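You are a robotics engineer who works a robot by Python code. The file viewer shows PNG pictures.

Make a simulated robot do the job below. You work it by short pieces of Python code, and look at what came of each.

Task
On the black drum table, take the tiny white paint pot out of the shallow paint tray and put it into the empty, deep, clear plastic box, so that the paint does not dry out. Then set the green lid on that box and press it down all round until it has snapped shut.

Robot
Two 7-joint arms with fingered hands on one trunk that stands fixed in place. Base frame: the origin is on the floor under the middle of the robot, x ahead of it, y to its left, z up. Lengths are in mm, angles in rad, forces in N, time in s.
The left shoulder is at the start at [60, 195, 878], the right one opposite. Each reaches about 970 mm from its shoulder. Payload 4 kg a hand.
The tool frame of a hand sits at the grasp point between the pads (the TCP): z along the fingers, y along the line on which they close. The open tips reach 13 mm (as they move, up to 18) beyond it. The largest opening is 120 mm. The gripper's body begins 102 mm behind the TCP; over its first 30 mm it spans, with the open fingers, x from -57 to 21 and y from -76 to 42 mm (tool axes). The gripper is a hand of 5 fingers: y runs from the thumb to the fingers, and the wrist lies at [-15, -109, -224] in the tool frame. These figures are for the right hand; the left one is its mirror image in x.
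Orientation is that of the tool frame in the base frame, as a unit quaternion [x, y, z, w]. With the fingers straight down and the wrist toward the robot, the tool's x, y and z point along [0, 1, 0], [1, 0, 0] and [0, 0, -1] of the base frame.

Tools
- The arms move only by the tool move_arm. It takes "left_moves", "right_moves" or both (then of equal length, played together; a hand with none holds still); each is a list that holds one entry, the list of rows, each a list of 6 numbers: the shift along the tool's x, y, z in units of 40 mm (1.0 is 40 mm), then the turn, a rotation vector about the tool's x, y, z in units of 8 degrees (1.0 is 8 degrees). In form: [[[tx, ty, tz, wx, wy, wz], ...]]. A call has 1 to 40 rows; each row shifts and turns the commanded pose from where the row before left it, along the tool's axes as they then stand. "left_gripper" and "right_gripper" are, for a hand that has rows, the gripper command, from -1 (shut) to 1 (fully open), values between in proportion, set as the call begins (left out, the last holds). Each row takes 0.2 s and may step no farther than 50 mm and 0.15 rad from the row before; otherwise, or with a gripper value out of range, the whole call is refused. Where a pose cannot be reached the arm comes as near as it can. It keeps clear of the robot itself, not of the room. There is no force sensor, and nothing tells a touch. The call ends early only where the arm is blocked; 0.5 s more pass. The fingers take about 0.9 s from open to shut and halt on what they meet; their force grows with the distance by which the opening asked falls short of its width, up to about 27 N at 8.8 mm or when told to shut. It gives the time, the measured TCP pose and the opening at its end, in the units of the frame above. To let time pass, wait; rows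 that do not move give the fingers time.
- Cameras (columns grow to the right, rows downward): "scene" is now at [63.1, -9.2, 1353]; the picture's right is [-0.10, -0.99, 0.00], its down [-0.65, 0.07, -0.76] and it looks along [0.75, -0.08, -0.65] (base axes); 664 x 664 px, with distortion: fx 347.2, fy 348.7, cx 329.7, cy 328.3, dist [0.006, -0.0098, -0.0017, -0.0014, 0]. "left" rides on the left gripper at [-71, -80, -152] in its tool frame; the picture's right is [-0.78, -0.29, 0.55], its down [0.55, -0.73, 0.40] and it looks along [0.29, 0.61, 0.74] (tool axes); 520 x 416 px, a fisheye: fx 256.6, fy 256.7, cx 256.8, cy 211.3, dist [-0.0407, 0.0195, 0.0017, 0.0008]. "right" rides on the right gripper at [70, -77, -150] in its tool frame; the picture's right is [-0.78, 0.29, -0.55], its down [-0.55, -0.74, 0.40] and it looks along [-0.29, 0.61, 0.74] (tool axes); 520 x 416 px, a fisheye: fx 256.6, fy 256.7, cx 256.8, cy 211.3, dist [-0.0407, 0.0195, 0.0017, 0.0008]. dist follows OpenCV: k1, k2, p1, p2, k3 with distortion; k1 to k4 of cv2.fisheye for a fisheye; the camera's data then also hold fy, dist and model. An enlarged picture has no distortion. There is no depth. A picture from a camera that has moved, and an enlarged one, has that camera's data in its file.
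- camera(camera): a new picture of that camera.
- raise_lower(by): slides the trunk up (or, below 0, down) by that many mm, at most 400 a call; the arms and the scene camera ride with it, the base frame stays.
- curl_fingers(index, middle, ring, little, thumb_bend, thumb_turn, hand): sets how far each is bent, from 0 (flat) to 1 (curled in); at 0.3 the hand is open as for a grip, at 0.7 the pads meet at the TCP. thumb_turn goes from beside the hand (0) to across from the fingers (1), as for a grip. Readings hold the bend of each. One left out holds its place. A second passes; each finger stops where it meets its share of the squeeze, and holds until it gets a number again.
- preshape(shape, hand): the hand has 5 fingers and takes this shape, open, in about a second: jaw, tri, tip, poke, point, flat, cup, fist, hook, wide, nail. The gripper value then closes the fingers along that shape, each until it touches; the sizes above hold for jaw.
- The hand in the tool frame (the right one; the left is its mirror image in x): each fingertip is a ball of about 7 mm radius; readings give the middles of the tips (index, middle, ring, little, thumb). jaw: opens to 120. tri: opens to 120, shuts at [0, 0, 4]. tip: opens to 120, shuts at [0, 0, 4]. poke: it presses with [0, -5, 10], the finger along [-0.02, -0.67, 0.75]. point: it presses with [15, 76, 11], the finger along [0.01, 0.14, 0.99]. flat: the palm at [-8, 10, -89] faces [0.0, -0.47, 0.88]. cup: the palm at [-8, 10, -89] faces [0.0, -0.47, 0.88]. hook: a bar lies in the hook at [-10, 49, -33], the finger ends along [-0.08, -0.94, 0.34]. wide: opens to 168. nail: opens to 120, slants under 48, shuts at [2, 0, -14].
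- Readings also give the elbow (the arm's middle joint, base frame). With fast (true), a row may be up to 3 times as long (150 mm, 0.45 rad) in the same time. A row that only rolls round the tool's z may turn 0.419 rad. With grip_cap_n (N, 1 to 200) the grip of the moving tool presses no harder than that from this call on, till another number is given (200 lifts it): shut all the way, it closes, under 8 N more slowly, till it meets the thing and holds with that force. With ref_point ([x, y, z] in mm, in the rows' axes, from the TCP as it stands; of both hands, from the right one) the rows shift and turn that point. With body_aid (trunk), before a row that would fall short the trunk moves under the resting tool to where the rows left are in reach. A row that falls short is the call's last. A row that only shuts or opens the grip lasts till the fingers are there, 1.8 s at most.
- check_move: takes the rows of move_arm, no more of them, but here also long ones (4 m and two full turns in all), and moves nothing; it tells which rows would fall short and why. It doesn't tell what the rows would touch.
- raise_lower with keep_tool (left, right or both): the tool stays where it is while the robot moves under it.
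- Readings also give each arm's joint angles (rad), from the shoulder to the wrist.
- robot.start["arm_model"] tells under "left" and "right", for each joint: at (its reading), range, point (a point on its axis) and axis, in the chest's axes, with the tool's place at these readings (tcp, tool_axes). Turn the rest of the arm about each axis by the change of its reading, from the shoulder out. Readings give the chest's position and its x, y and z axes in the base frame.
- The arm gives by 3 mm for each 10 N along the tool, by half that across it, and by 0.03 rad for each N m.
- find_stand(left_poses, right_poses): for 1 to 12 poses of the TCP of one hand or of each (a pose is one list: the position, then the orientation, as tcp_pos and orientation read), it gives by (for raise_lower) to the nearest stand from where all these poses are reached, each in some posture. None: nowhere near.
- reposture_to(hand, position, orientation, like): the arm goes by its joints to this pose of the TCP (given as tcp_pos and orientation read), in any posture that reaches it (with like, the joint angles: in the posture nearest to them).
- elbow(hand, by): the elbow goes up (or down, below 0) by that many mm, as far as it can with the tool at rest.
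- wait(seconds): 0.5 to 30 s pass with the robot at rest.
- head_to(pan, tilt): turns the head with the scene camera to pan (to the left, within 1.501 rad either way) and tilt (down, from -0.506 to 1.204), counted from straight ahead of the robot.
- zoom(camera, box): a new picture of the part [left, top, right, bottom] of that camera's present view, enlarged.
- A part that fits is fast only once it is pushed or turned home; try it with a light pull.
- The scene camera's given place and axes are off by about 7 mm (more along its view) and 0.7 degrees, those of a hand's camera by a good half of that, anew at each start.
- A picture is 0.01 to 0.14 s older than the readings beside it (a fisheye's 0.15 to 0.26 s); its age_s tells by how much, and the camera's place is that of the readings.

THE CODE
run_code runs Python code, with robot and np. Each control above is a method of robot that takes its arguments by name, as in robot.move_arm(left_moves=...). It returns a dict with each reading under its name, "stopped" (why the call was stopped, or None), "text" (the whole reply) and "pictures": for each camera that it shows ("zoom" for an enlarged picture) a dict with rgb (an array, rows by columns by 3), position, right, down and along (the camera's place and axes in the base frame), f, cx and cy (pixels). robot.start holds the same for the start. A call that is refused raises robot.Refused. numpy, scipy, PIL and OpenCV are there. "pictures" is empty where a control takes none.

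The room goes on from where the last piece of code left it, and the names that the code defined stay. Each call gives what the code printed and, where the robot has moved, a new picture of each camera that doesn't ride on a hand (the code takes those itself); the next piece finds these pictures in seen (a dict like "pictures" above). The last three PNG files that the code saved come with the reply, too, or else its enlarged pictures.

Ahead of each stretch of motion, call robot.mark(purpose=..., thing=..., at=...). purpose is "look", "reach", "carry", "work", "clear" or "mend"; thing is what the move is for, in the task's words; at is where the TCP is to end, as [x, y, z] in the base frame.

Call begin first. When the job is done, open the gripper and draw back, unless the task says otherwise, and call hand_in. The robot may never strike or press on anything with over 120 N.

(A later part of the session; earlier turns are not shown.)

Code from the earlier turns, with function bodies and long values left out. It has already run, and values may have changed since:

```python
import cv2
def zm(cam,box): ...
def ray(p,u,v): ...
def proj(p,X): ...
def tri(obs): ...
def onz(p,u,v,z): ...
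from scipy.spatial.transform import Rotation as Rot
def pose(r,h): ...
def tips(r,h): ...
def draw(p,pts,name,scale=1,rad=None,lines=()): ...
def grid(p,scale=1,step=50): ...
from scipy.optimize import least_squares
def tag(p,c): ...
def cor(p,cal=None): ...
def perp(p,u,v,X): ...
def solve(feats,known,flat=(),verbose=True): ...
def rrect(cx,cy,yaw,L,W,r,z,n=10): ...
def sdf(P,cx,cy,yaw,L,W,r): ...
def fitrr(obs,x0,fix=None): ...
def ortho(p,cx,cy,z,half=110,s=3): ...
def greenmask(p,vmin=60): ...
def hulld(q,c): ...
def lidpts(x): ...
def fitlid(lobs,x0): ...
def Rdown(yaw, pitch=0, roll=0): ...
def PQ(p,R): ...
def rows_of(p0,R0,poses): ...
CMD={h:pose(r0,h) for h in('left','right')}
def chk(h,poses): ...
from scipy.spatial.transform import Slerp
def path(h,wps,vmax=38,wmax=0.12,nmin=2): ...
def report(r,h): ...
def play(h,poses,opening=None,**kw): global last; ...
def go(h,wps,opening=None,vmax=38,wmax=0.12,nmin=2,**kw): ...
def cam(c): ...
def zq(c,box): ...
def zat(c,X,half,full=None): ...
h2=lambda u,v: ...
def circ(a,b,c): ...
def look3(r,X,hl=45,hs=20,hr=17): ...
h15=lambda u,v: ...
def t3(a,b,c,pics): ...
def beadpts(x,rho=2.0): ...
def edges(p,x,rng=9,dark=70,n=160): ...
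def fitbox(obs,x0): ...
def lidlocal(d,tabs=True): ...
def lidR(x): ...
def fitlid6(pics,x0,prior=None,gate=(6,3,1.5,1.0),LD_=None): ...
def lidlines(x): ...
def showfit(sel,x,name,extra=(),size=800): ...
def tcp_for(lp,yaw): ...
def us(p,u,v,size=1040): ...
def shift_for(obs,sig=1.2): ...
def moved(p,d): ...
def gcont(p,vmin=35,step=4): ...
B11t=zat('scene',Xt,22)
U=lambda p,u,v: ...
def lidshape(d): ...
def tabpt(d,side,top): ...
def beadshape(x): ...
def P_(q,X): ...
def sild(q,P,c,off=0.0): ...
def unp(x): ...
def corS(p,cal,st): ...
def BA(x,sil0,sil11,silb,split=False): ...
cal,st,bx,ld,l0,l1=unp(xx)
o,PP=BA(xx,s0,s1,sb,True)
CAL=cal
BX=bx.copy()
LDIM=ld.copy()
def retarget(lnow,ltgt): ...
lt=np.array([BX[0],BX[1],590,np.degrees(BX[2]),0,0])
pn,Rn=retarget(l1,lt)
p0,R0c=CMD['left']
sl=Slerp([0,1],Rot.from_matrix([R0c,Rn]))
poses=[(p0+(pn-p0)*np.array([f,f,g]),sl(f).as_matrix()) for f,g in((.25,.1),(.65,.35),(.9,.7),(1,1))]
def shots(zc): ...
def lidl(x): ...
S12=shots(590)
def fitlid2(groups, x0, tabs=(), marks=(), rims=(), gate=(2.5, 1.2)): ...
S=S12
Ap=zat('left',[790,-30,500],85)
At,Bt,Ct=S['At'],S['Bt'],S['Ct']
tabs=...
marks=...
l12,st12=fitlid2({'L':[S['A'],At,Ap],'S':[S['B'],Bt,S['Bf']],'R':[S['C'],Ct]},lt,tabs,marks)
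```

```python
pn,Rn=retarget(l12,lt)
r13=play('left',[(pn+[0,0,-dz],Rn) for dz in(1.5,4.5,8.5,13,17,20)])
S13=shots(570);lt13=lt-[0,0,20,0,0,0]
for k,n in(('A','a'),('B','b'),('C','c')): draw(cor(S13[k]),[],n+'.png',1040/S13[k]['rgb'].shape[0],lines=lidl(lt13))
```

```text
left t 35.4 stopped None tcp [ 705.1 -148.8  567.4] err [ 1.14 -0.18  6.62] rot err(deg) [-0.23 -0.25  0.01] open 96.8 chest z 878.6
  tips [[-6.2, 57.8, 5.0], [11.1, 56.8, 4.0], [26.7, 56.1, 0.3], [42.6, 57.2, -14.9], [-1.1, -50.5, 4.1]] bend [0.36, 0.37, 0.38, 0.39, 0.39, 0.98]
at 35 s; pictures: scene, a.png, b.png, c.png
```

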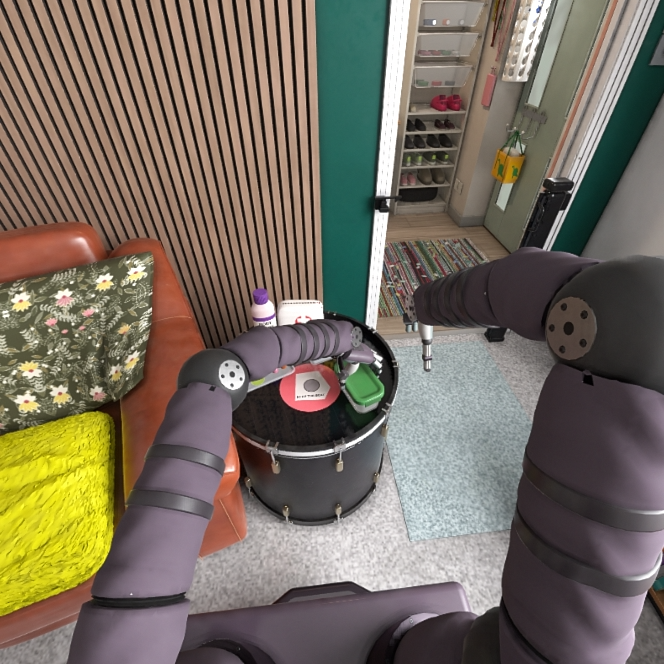

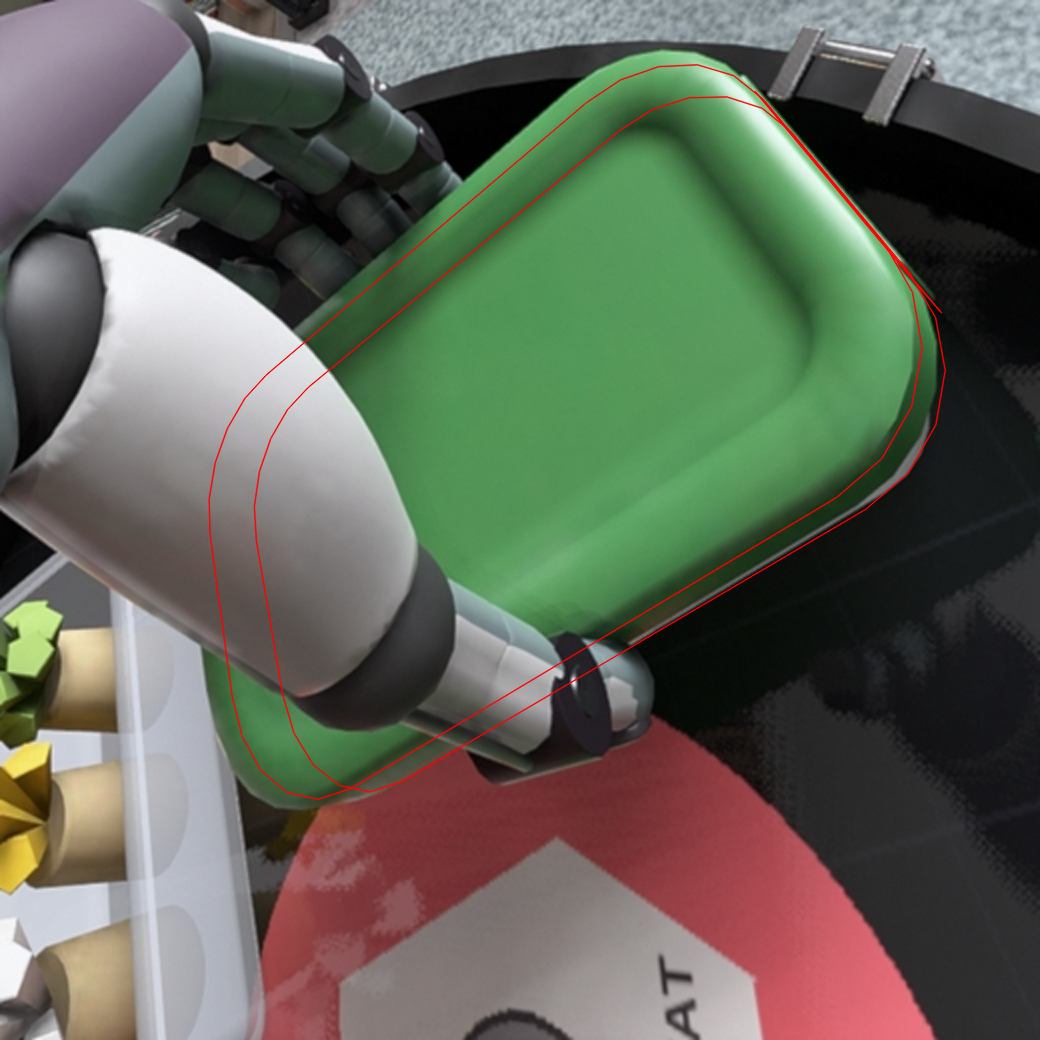

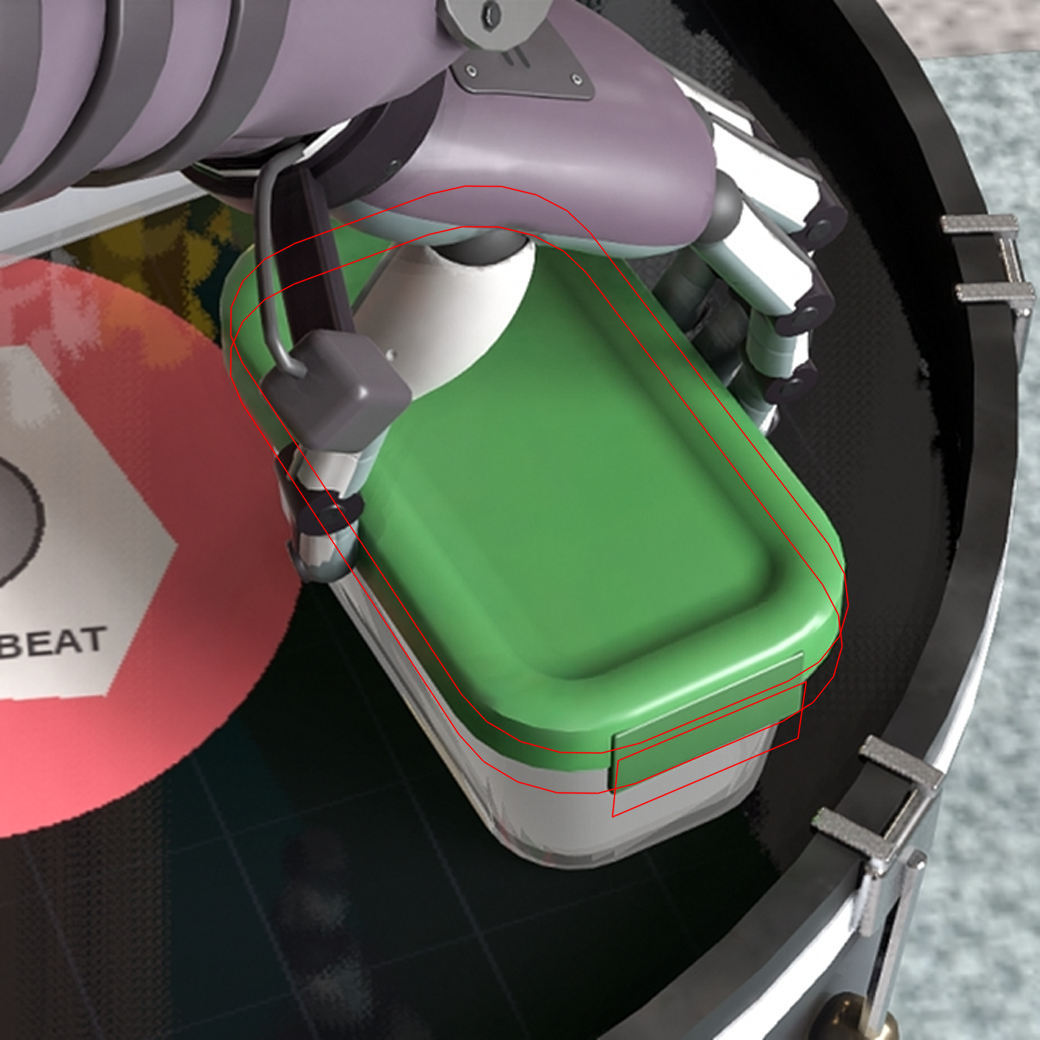

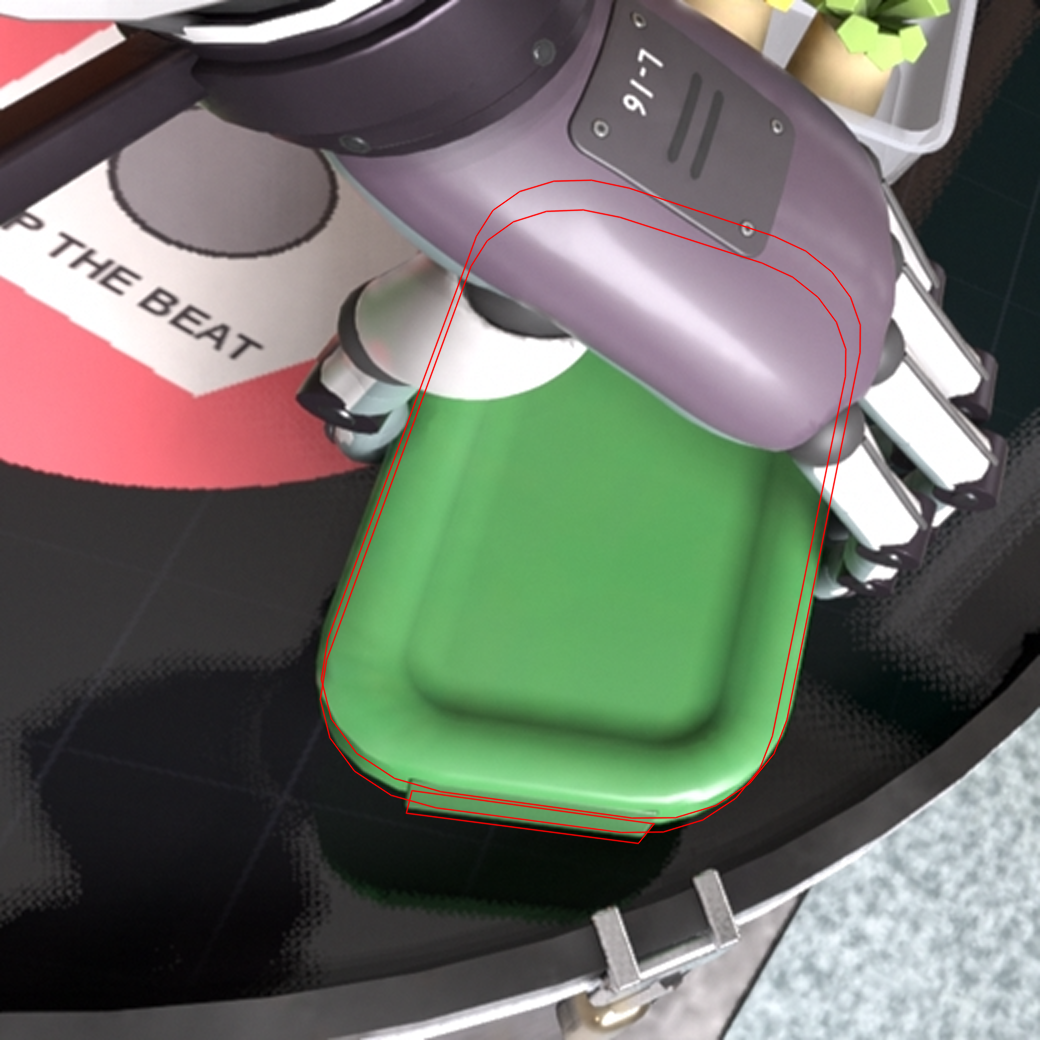

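```python
S=S13
for k,n in(('At','a'),('Bt','b'),('Ct','c')): draw(cor(S[k]),[],n+'.png',1040/S[k]['rgb'].shape[0])
marks=[(*U(S['B'],178,545),'pC'),(*U(S['B'],107,696),'pD'),(*U(S['B'],818,818),'c1'),(*U(S['B'],866,744),'c2'),(*U(S['C'],198,397),'pD'),(*U(S['C'],605,911),'c1'),(*U(S['C'],705,873),'c2'),(*U(S['A'],557,837),'pC'),(*U(S['A'],340,982),'pB'),(*U(S['A'],755,976),'pD'),(*U(S['A'],876,117),'c1'),(*U(S['A'],780,92),'c2')]
l13,st13=fitlid2({'L':[S['A'],S['At']],'S':[S['B'],S['Bt'],S['Bf']],'R':[S['C'],S['Ct']]},lt13+[0.5,0,7,0,0,0],(),marks)
```

```text
lid [ 710.46 -151.12  577.52   19.99    0.62   -1.48] sd [0.17 0.15 0.3  0.11 0.18 0.24] rms [0.38, 0.24, 0.41, 0.37, 0.67, 0.42, 0.27] [104, 94, 78, 82, 22, 67, 61]
[[-1.73  0.27 -0.55  1.17 -0.34 -0.75]
 [ 0.26 -0.13 -0.44 -0.   -0.22 -2.03]
 [ 0.48 -0.38  0.48  0.66  0.27  0.53]]
at 35 s; pictures: a.png, b.png, c.png
```

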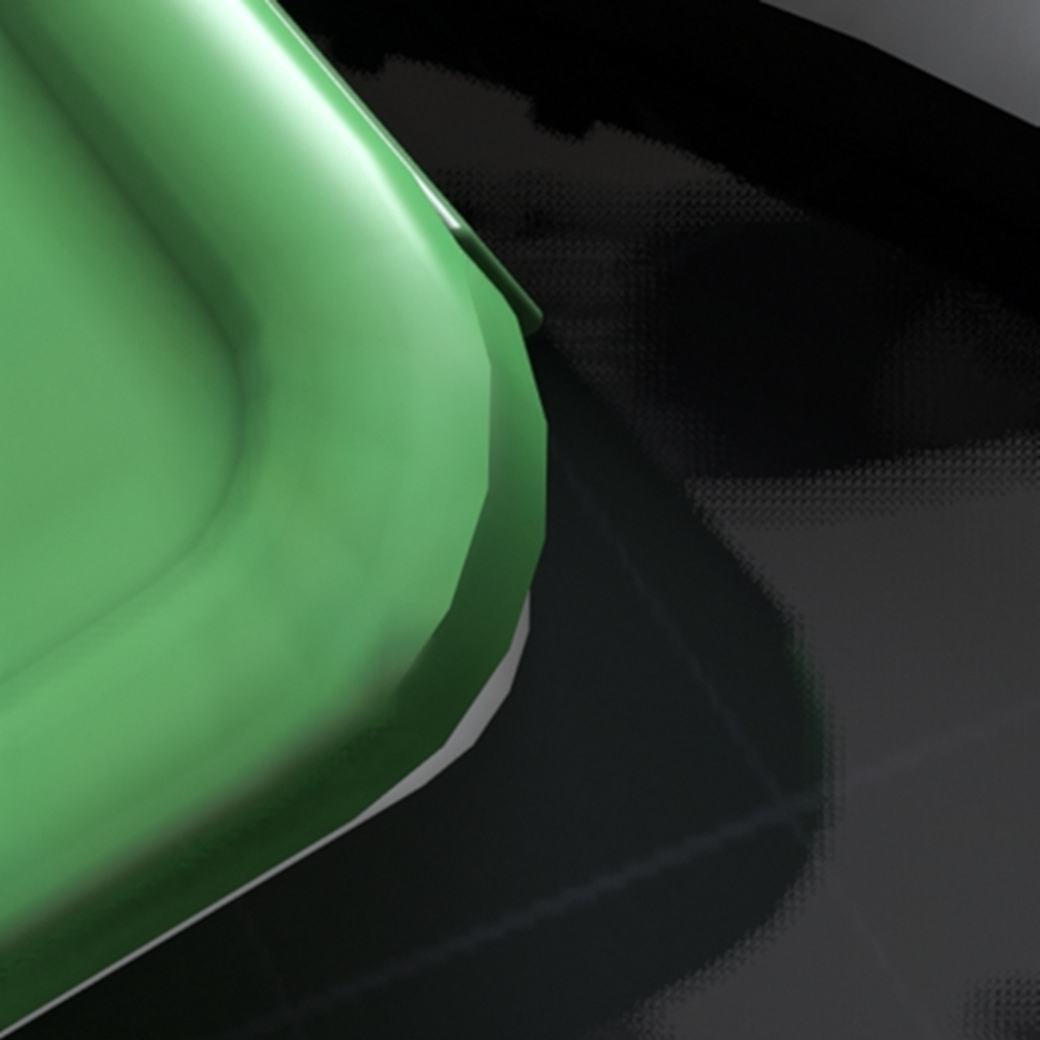

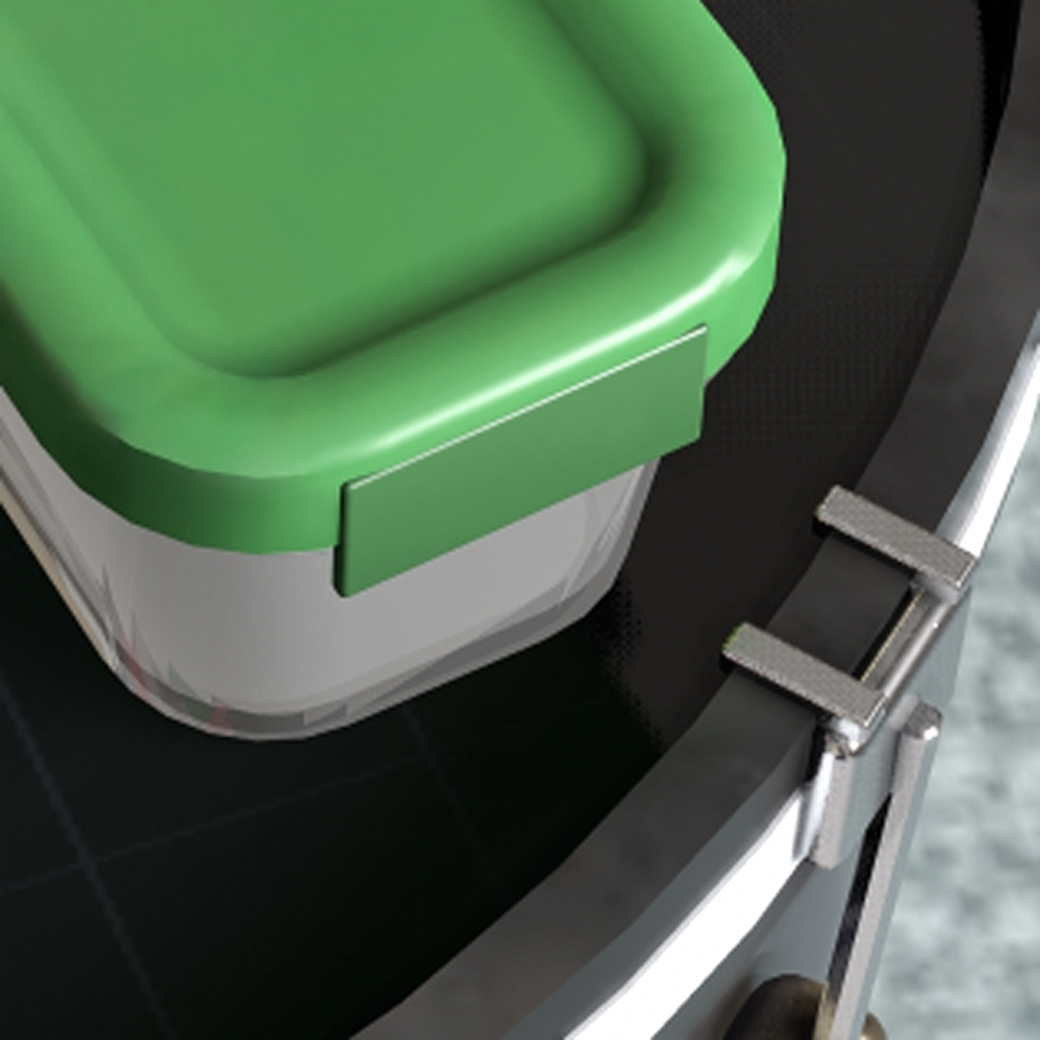

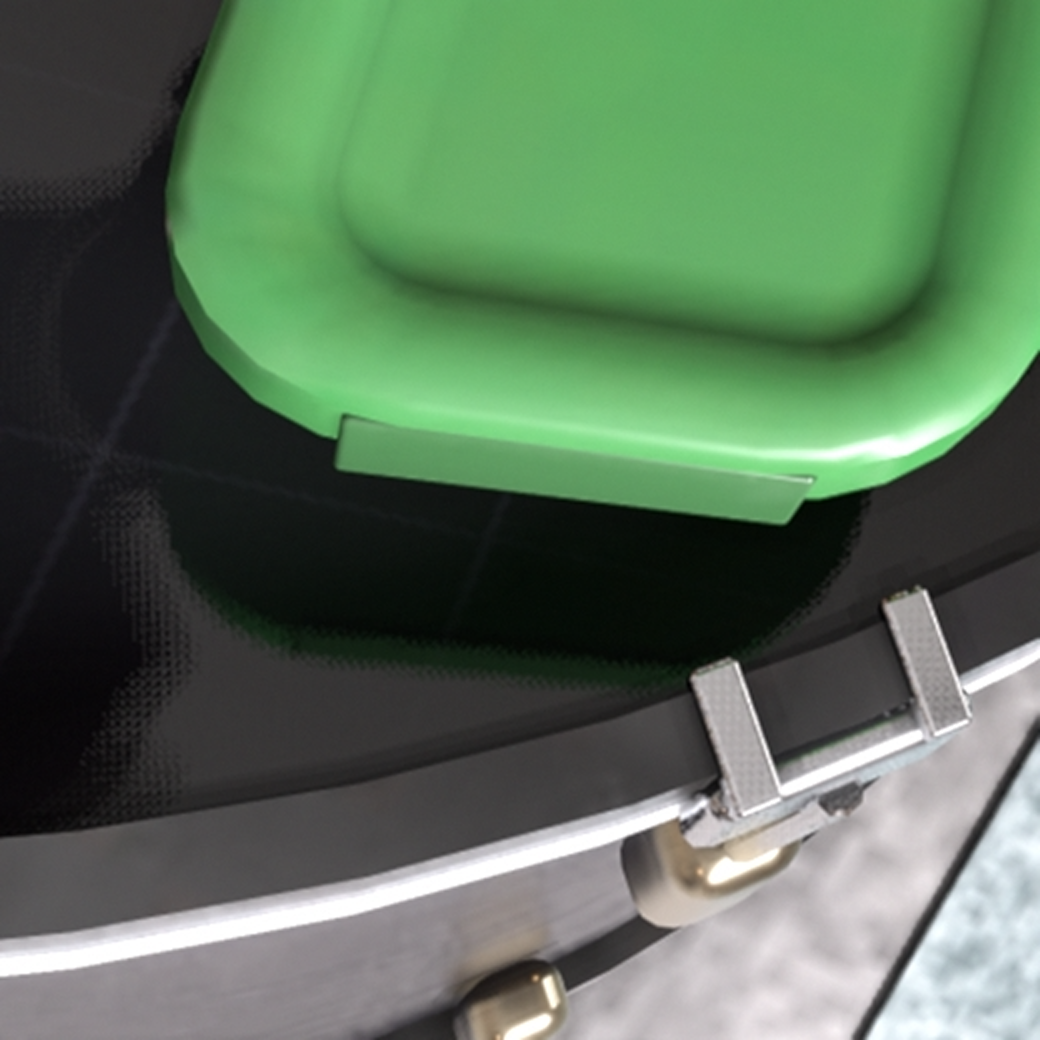

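```python
def match(pa,pb,box):
    # template box (in 1040 px coords of pa) -> shift in pb, in normalized px of pa
    s=pa['rgb'].shape[0]/1040;x0,y0,x1,y1=[int(b*s) for b in box]
    ga=cv2.cvtColor(pa['rgb'],cv2.COLOR_RGB2GRAY).astype(np.float32);gb=cv2.cvtColor(pb['rgb'],cv2.COLOR_RGB2GRAY).astype(np.float32)
    m=cv2.matchTemplate(gb,ga[y0:y1,x0:x1],cv2.TM_CCOEFF_NORMED);_,sc,_,(u,v)=cv2.minMaxLoc(m)
    du=(m[v,u-1]-m[v,u+1])/(2*(m[v,u-1]-2*m[v,u]+m[v,u+1]));dv=(m[v-1,u]-m[v+1,u])/(2*(m[v-1,u]-2*m[v,u]+m[v+1,u]))
    return np.array([u+du-x0,v+dv-y0])/s,sc
for nm,pb_ in(('12',S12['Bt']),('13',S13['Bt'])):
    c,sc=match(B11t,pb_,[710,660,990,930])
    for bb in([110,830,380,950],[480,760,640,880]):
        d,s2=match(B11t,pb_,bb);print(nm,'claw',c,round(sc,3),'box-claw',d-c,round(s2,3),'mm',(d-c)/8.2)
```

```text
12 claw [ -0.27 -94.23] 0.992 box-claw [0.13 0.17] 0.998 mm [0.02 0.02]
12 claw [ -0.27 -94.23] 0.992 box-claw [-0.02  0.01] 0.992 mm [-0.  0.]
13 claw [   0.44 -187.52] 0.99 box-claw [-0.22 -6.5 ] 0.998 mm [-0.03 -0.79]
13 claw [   0.44 -187.52] 0.99 box-claw [-1.76 -5.09] 0.992 mm [-0.21 -0.62]
at 35 s; pictures: none, as the robot has not moved
```

```python
robot.mark(purpose='reach',thing='green lid',at=[710.5,-151.2,590])
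p0,R0c=CMD['left'];yawb=20.2;Rp=Rdown(yawb-90);cb=np.array([710.6,-151.2,0]);ub=np.array([np.cos(np.radians(yawb)),np.sin(np.radians(yawb)),0]);vb=np.array([-ub[1],ub[0],0])
off=np.array([-0.5,-0.5,-2.2])   # command minus reading in free air
sl=Slerp([0,1],Rot.from_matrix([R0c,Rp]));pe=cb+[0,0,597]+off
poses=[(p0+[0,0,2],R0c),(p0+[0,0,4],R0c)]+[(p0+(pe-p0)*np.array([f,f,g]),sl(f).as_matrix()) for f,g in((.1,.3),(.45,.65),(.85,.9),(1,1))]
r14=play('left',poses,opening=120)
S=S14=shots(575)
for k,n in(('A','a'),('B','b'),('C','c')): draw(cor(S[k]),[],n+'.png',1040/S[k]['rgb'].shape[0],lines=lidl(l13))
def tabtrack(S,ref=S13):
    out=[]
    for k,cl,tb in(('Bt',[710,470,990,740],([325,470,400,610],[650,315,730,450])),('Ct',[680,575,985,830],([325,400,400,485],[750,460,830,535]))):
        c,sc=match(ref[k],S[k],cl)
        for bb in tb:
            d,s2=match(ref[k],S[k],bb);out.append(d-c);print(k,'tab shift px',d-c,round(s2,2),round(sc,2))
tabtrack(S)
```

```text
left t 37.1 stopped None tcp [ 709.1 -151.9  595.4] err [-1.  -0.2  0.6] rot err(deg) [-0.02  0.11  0.08] open 113.8 chest z 878.4
  tips [[-5.8, 67.2, 4.8], [10.5, 66.6, 3.4], [28.1, 68.5, 0.2], [43.3, 69.4, -18.3], [-0.4, -66.6, 1.1]] bend [0.3, 0.3, 0.3, 0.31, 0.19, 0.97]
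Bt tab shift px [ 3.06 -0.84] 0.9 0.99
Bt tab shift px [ 5.12 -2.56] 0.98 0.99
Ct tab shift px [-1.27  6.16] 0.95 0.99
Ct tab shift px [1.06 3.84] 0.97 0.99
at 37 s; pictures: scene, a.png, b.png, c.png
```

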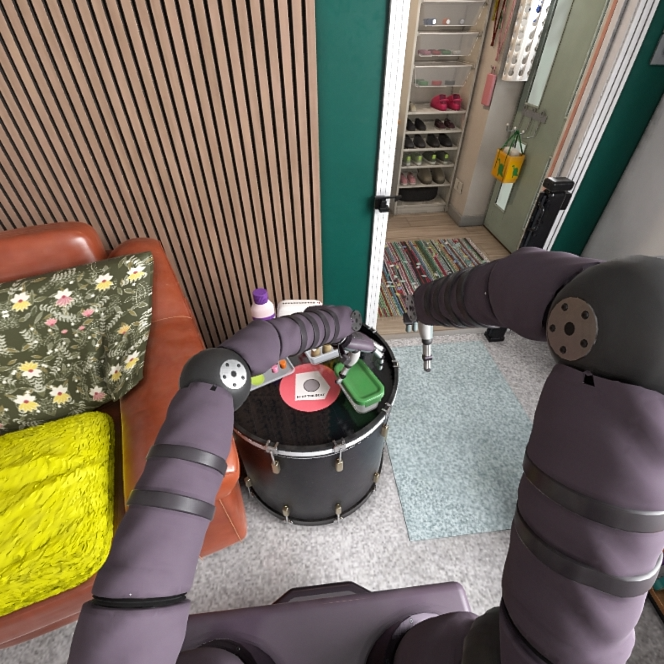

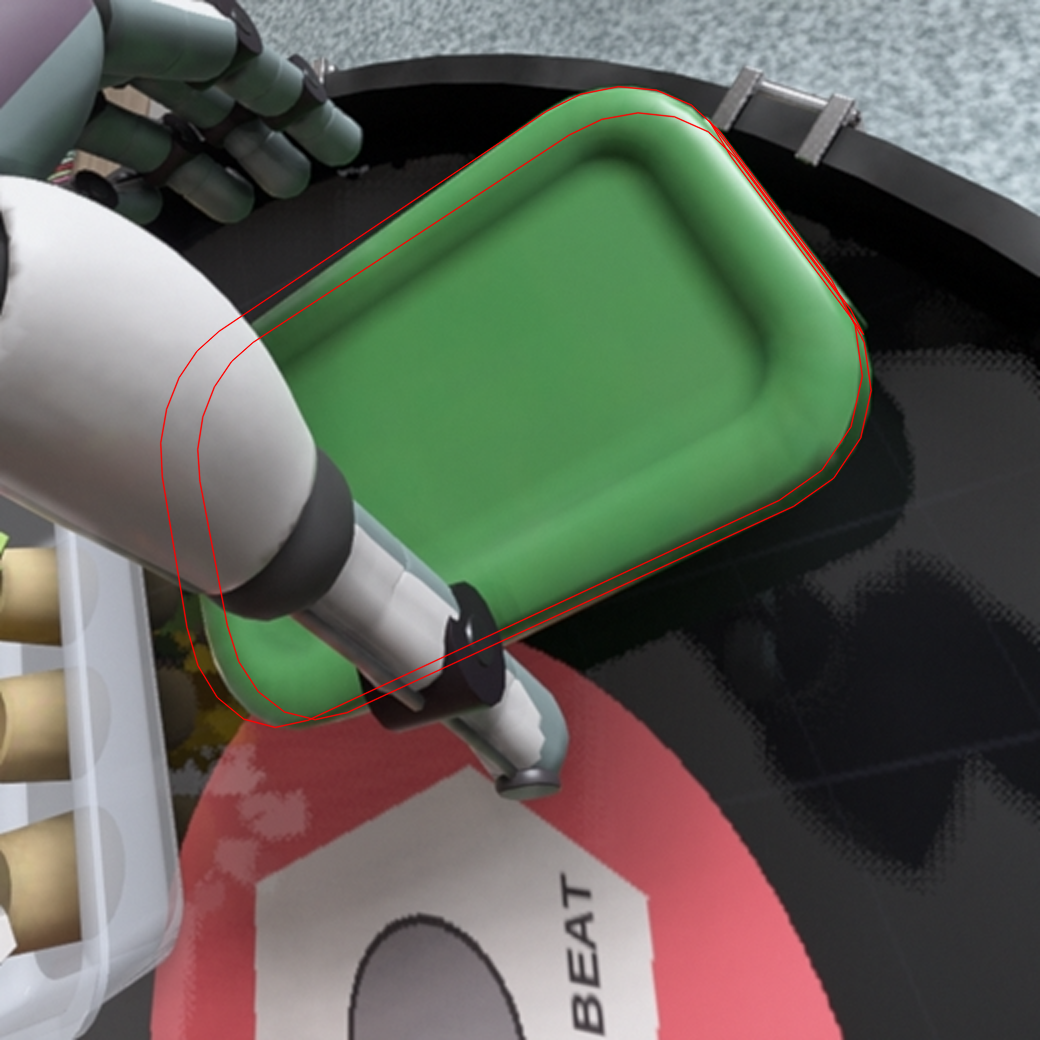

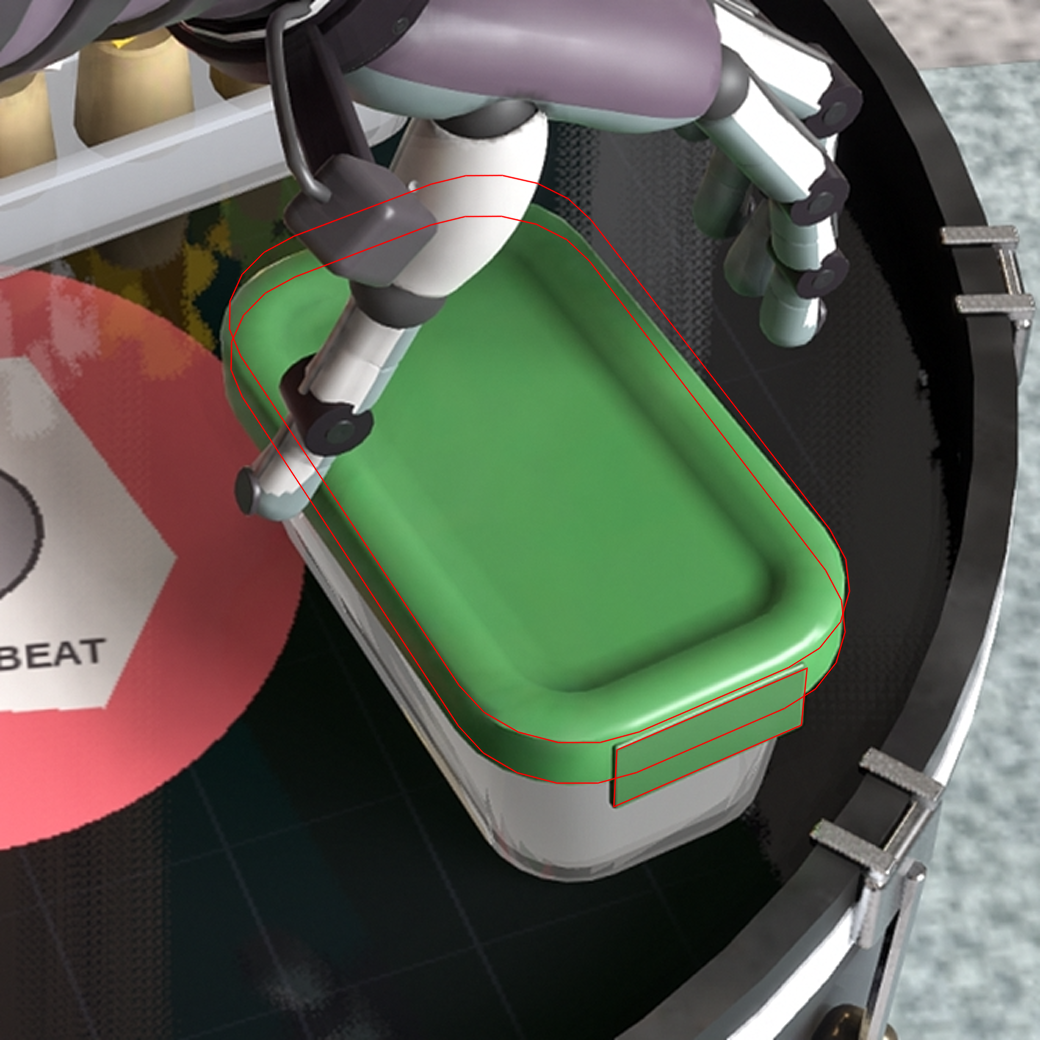

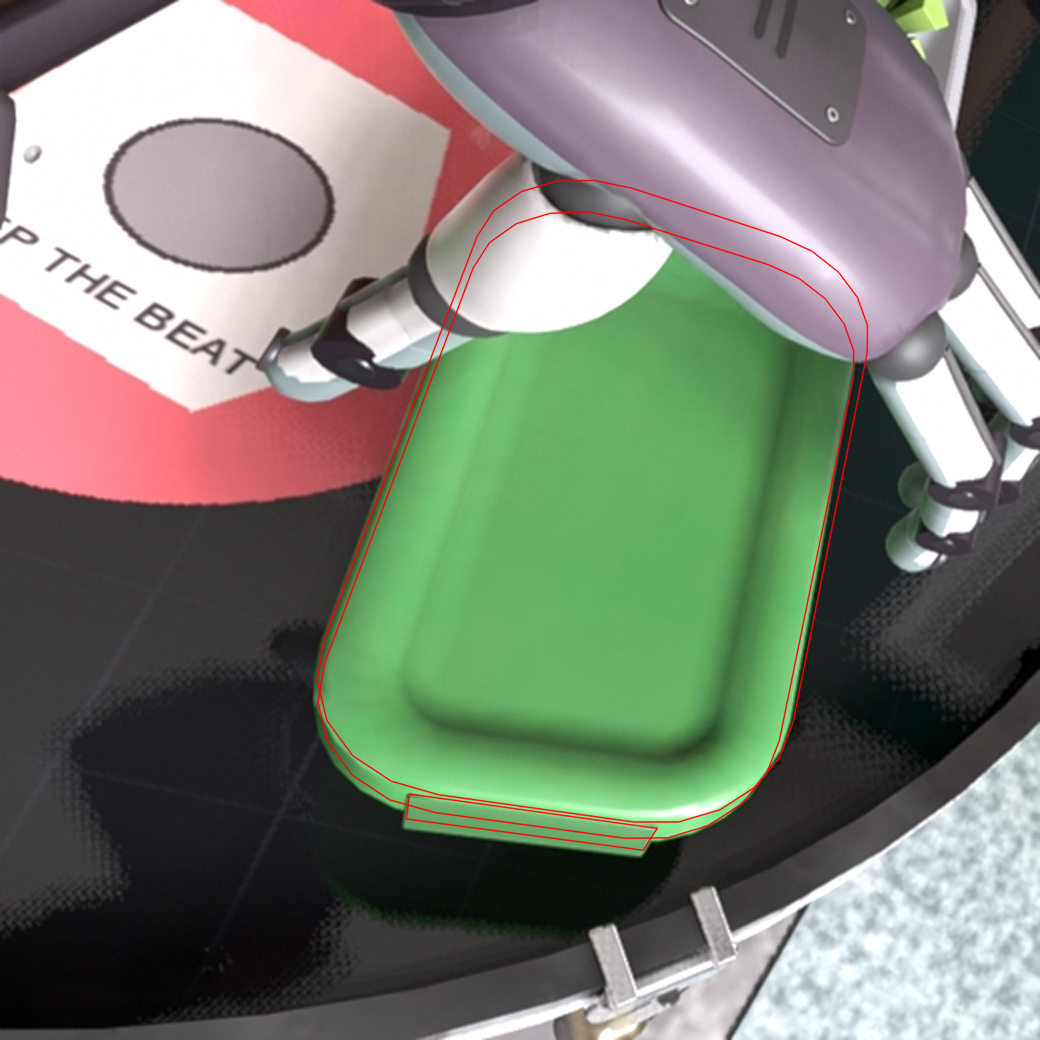

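```python
marks=[(*U(S['B'],177,556),'pC'),(*U(S['B'],106,708),'pD'),(*U(S['B'],817,830),'c1'),(*U(S['B'],865,757),'c2'),(*U(S['C'],191,412),'pD'),(*U(S['C'],450,130),'pB'),(*U(S['C'],601,927),'c1'),(*U(S['C'],703,890),'c2'),(*U(S['A'],257,885),'pB'),(*U(S['A'],648,898),'pD'),(*U(S['A'],807,159),'c1')]
l14,st14=fitlid2({'L':[S['A'],S['At']],'S':[S['B'],S['Bt'],S['Bf']],'R':[S['C'],S['Ct']]},l13+[0,0.5,-4,0.3,3,0],(),marks,gate=(3,2,1.2))
for k,n in(('At','a'),('Bt','b'),('Bf','c')): draw(corS(S[k],CAL,st14),[],n+'.png',1040/S[k]['rgb'].shape[0],lines=lidl(l14)[:1]+[rrect(BX[0]+.9,BX[1]+.2,*BX[2:7],6)])
for bb in([110,830,380,950],[480,760,640,880]):
    c,sc=match(B11t,S['Bt'],[710,660,990,930]);d,s2=match(B11t,S['Bt'],bb);print('box-claw',d-c,round(s2,3))
```

```text
lid [ 710.73 -151.04  573.96   20.13    3.94   -1.89] sd [0.18 0.15 0.35 0.11 0.14 0.22] rms [0.43, 0.37, 0.42, 0.23, 0.63, 0.39, 0.29] [100, 95, 91, 85, 32, 84, 63]
[[ 0.32 -0.3   1.07 -1.95 -0.85 -0.03]
 [-0.05 -0.25  0.07 -0.23 -0.09 -4.18]
 [ 0.04 -0.61  0.02  0.1   1.91  1.51]]
box-claw [-1.43 -5.63] 0.996
box-claw [-0.05 -6.31] 0.992
at 37 s; pictures: a.png, b.png, c.png
```

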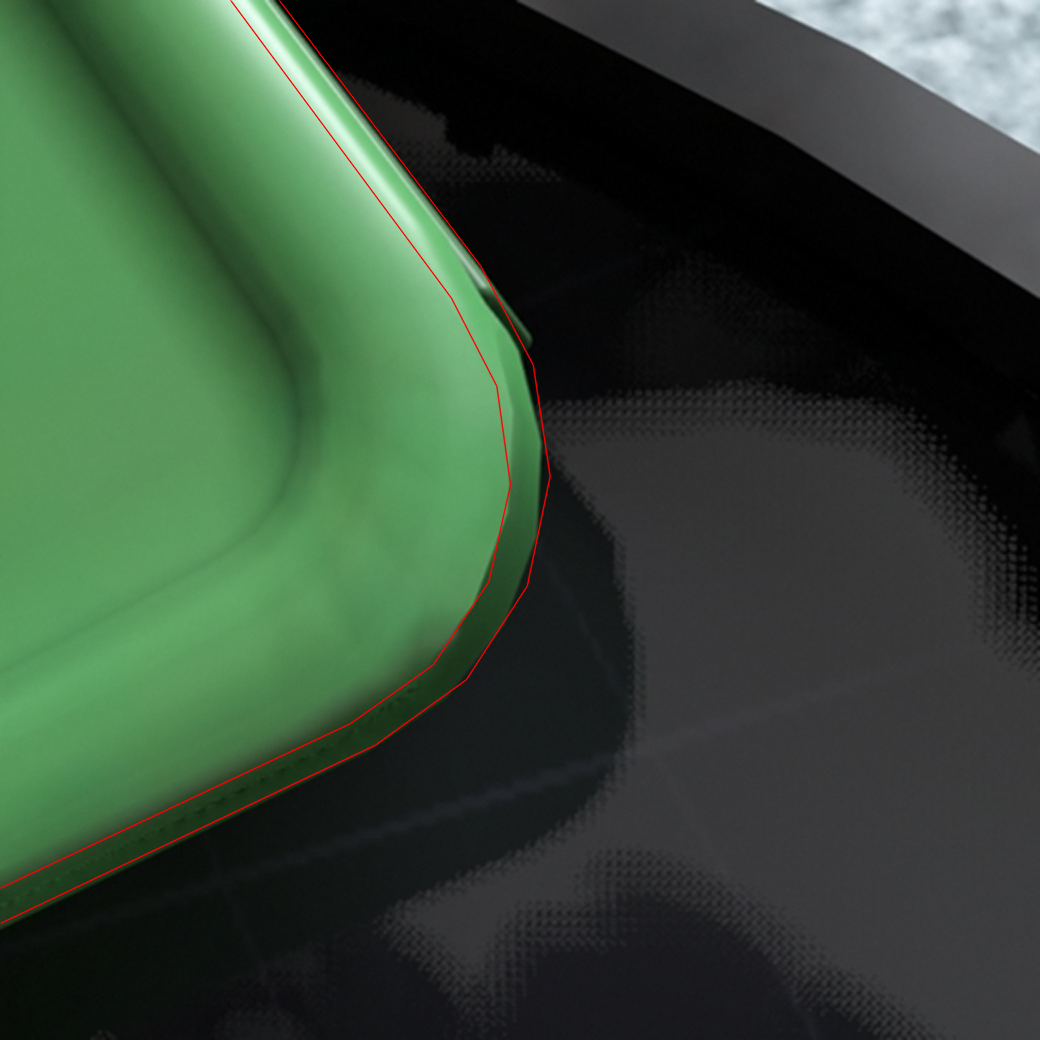

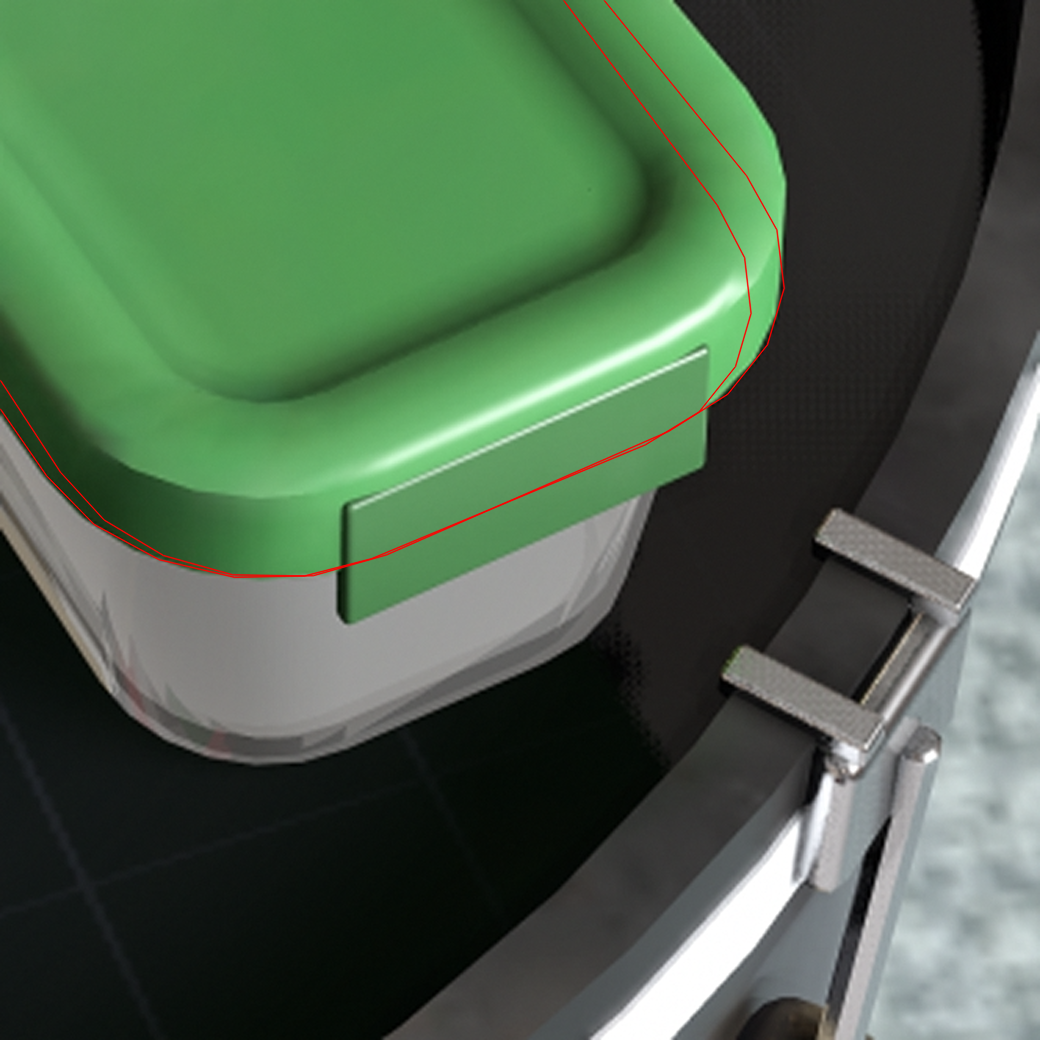

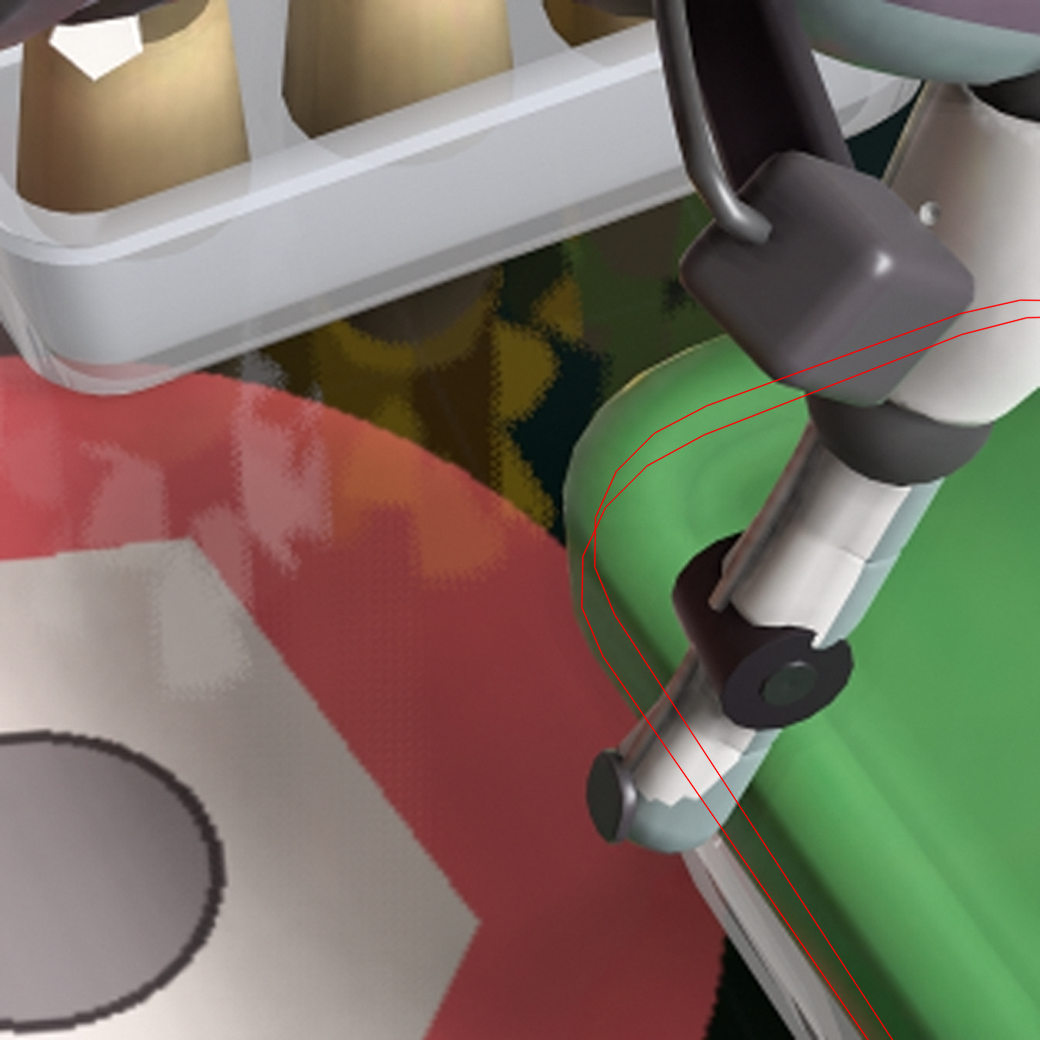

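```python
def at(u,z,v=0): return cb+ub*u+vb*v+[0,0,z]+np.array([0,-0.3,0])
robot.mark(purpose='work',thing='green lid',at=[float(v) for v in at(-48,582)])
r=go('left',[(at(-24,597),Rp),(at(-48,594),Rp)],opening=65,vmax=16,nmin=4,grip_cap_n=200)
print(tips(r,'left'))
S=S15=shots(575)
for k,n in(('A','a'),('B','b'),('C','c')): draw(cor(S[k]),tips(r,'left'),n+'.png',1040/S[k]['rgb'].shape[0],lines=lidl(l14))
```

```text
left t 38.8 stopped None tcp [ 667.2 -166.7  593.2] err [ 1.65  1.37 -0.8 ] rot err(deg) [ 0.   -0.    0.08] open 65.1 chest z 878.4
  tips [[-5.9, 36.6, 5.3], [11.4, 39.3, 5.4], [26.7, 39.8, -0.2], [42.1, 43.4, -15.0], [0.6, -40.3, 4.3]] bend [0.5, 0.49, 0.48, 0.48, 0.47, 1.0]
[[ 674.35 -203.08  587.9 ]
 [ 691.52 -199.61  587.8 ]
 [ 706.04 -194.78  593.4 ]
 [ 721.73 -192.82  608.2 ]
 [ 653.79 -128.69  588.9 ]]
at 39 s; pictures: scene, a.png, b.png, c.png
```

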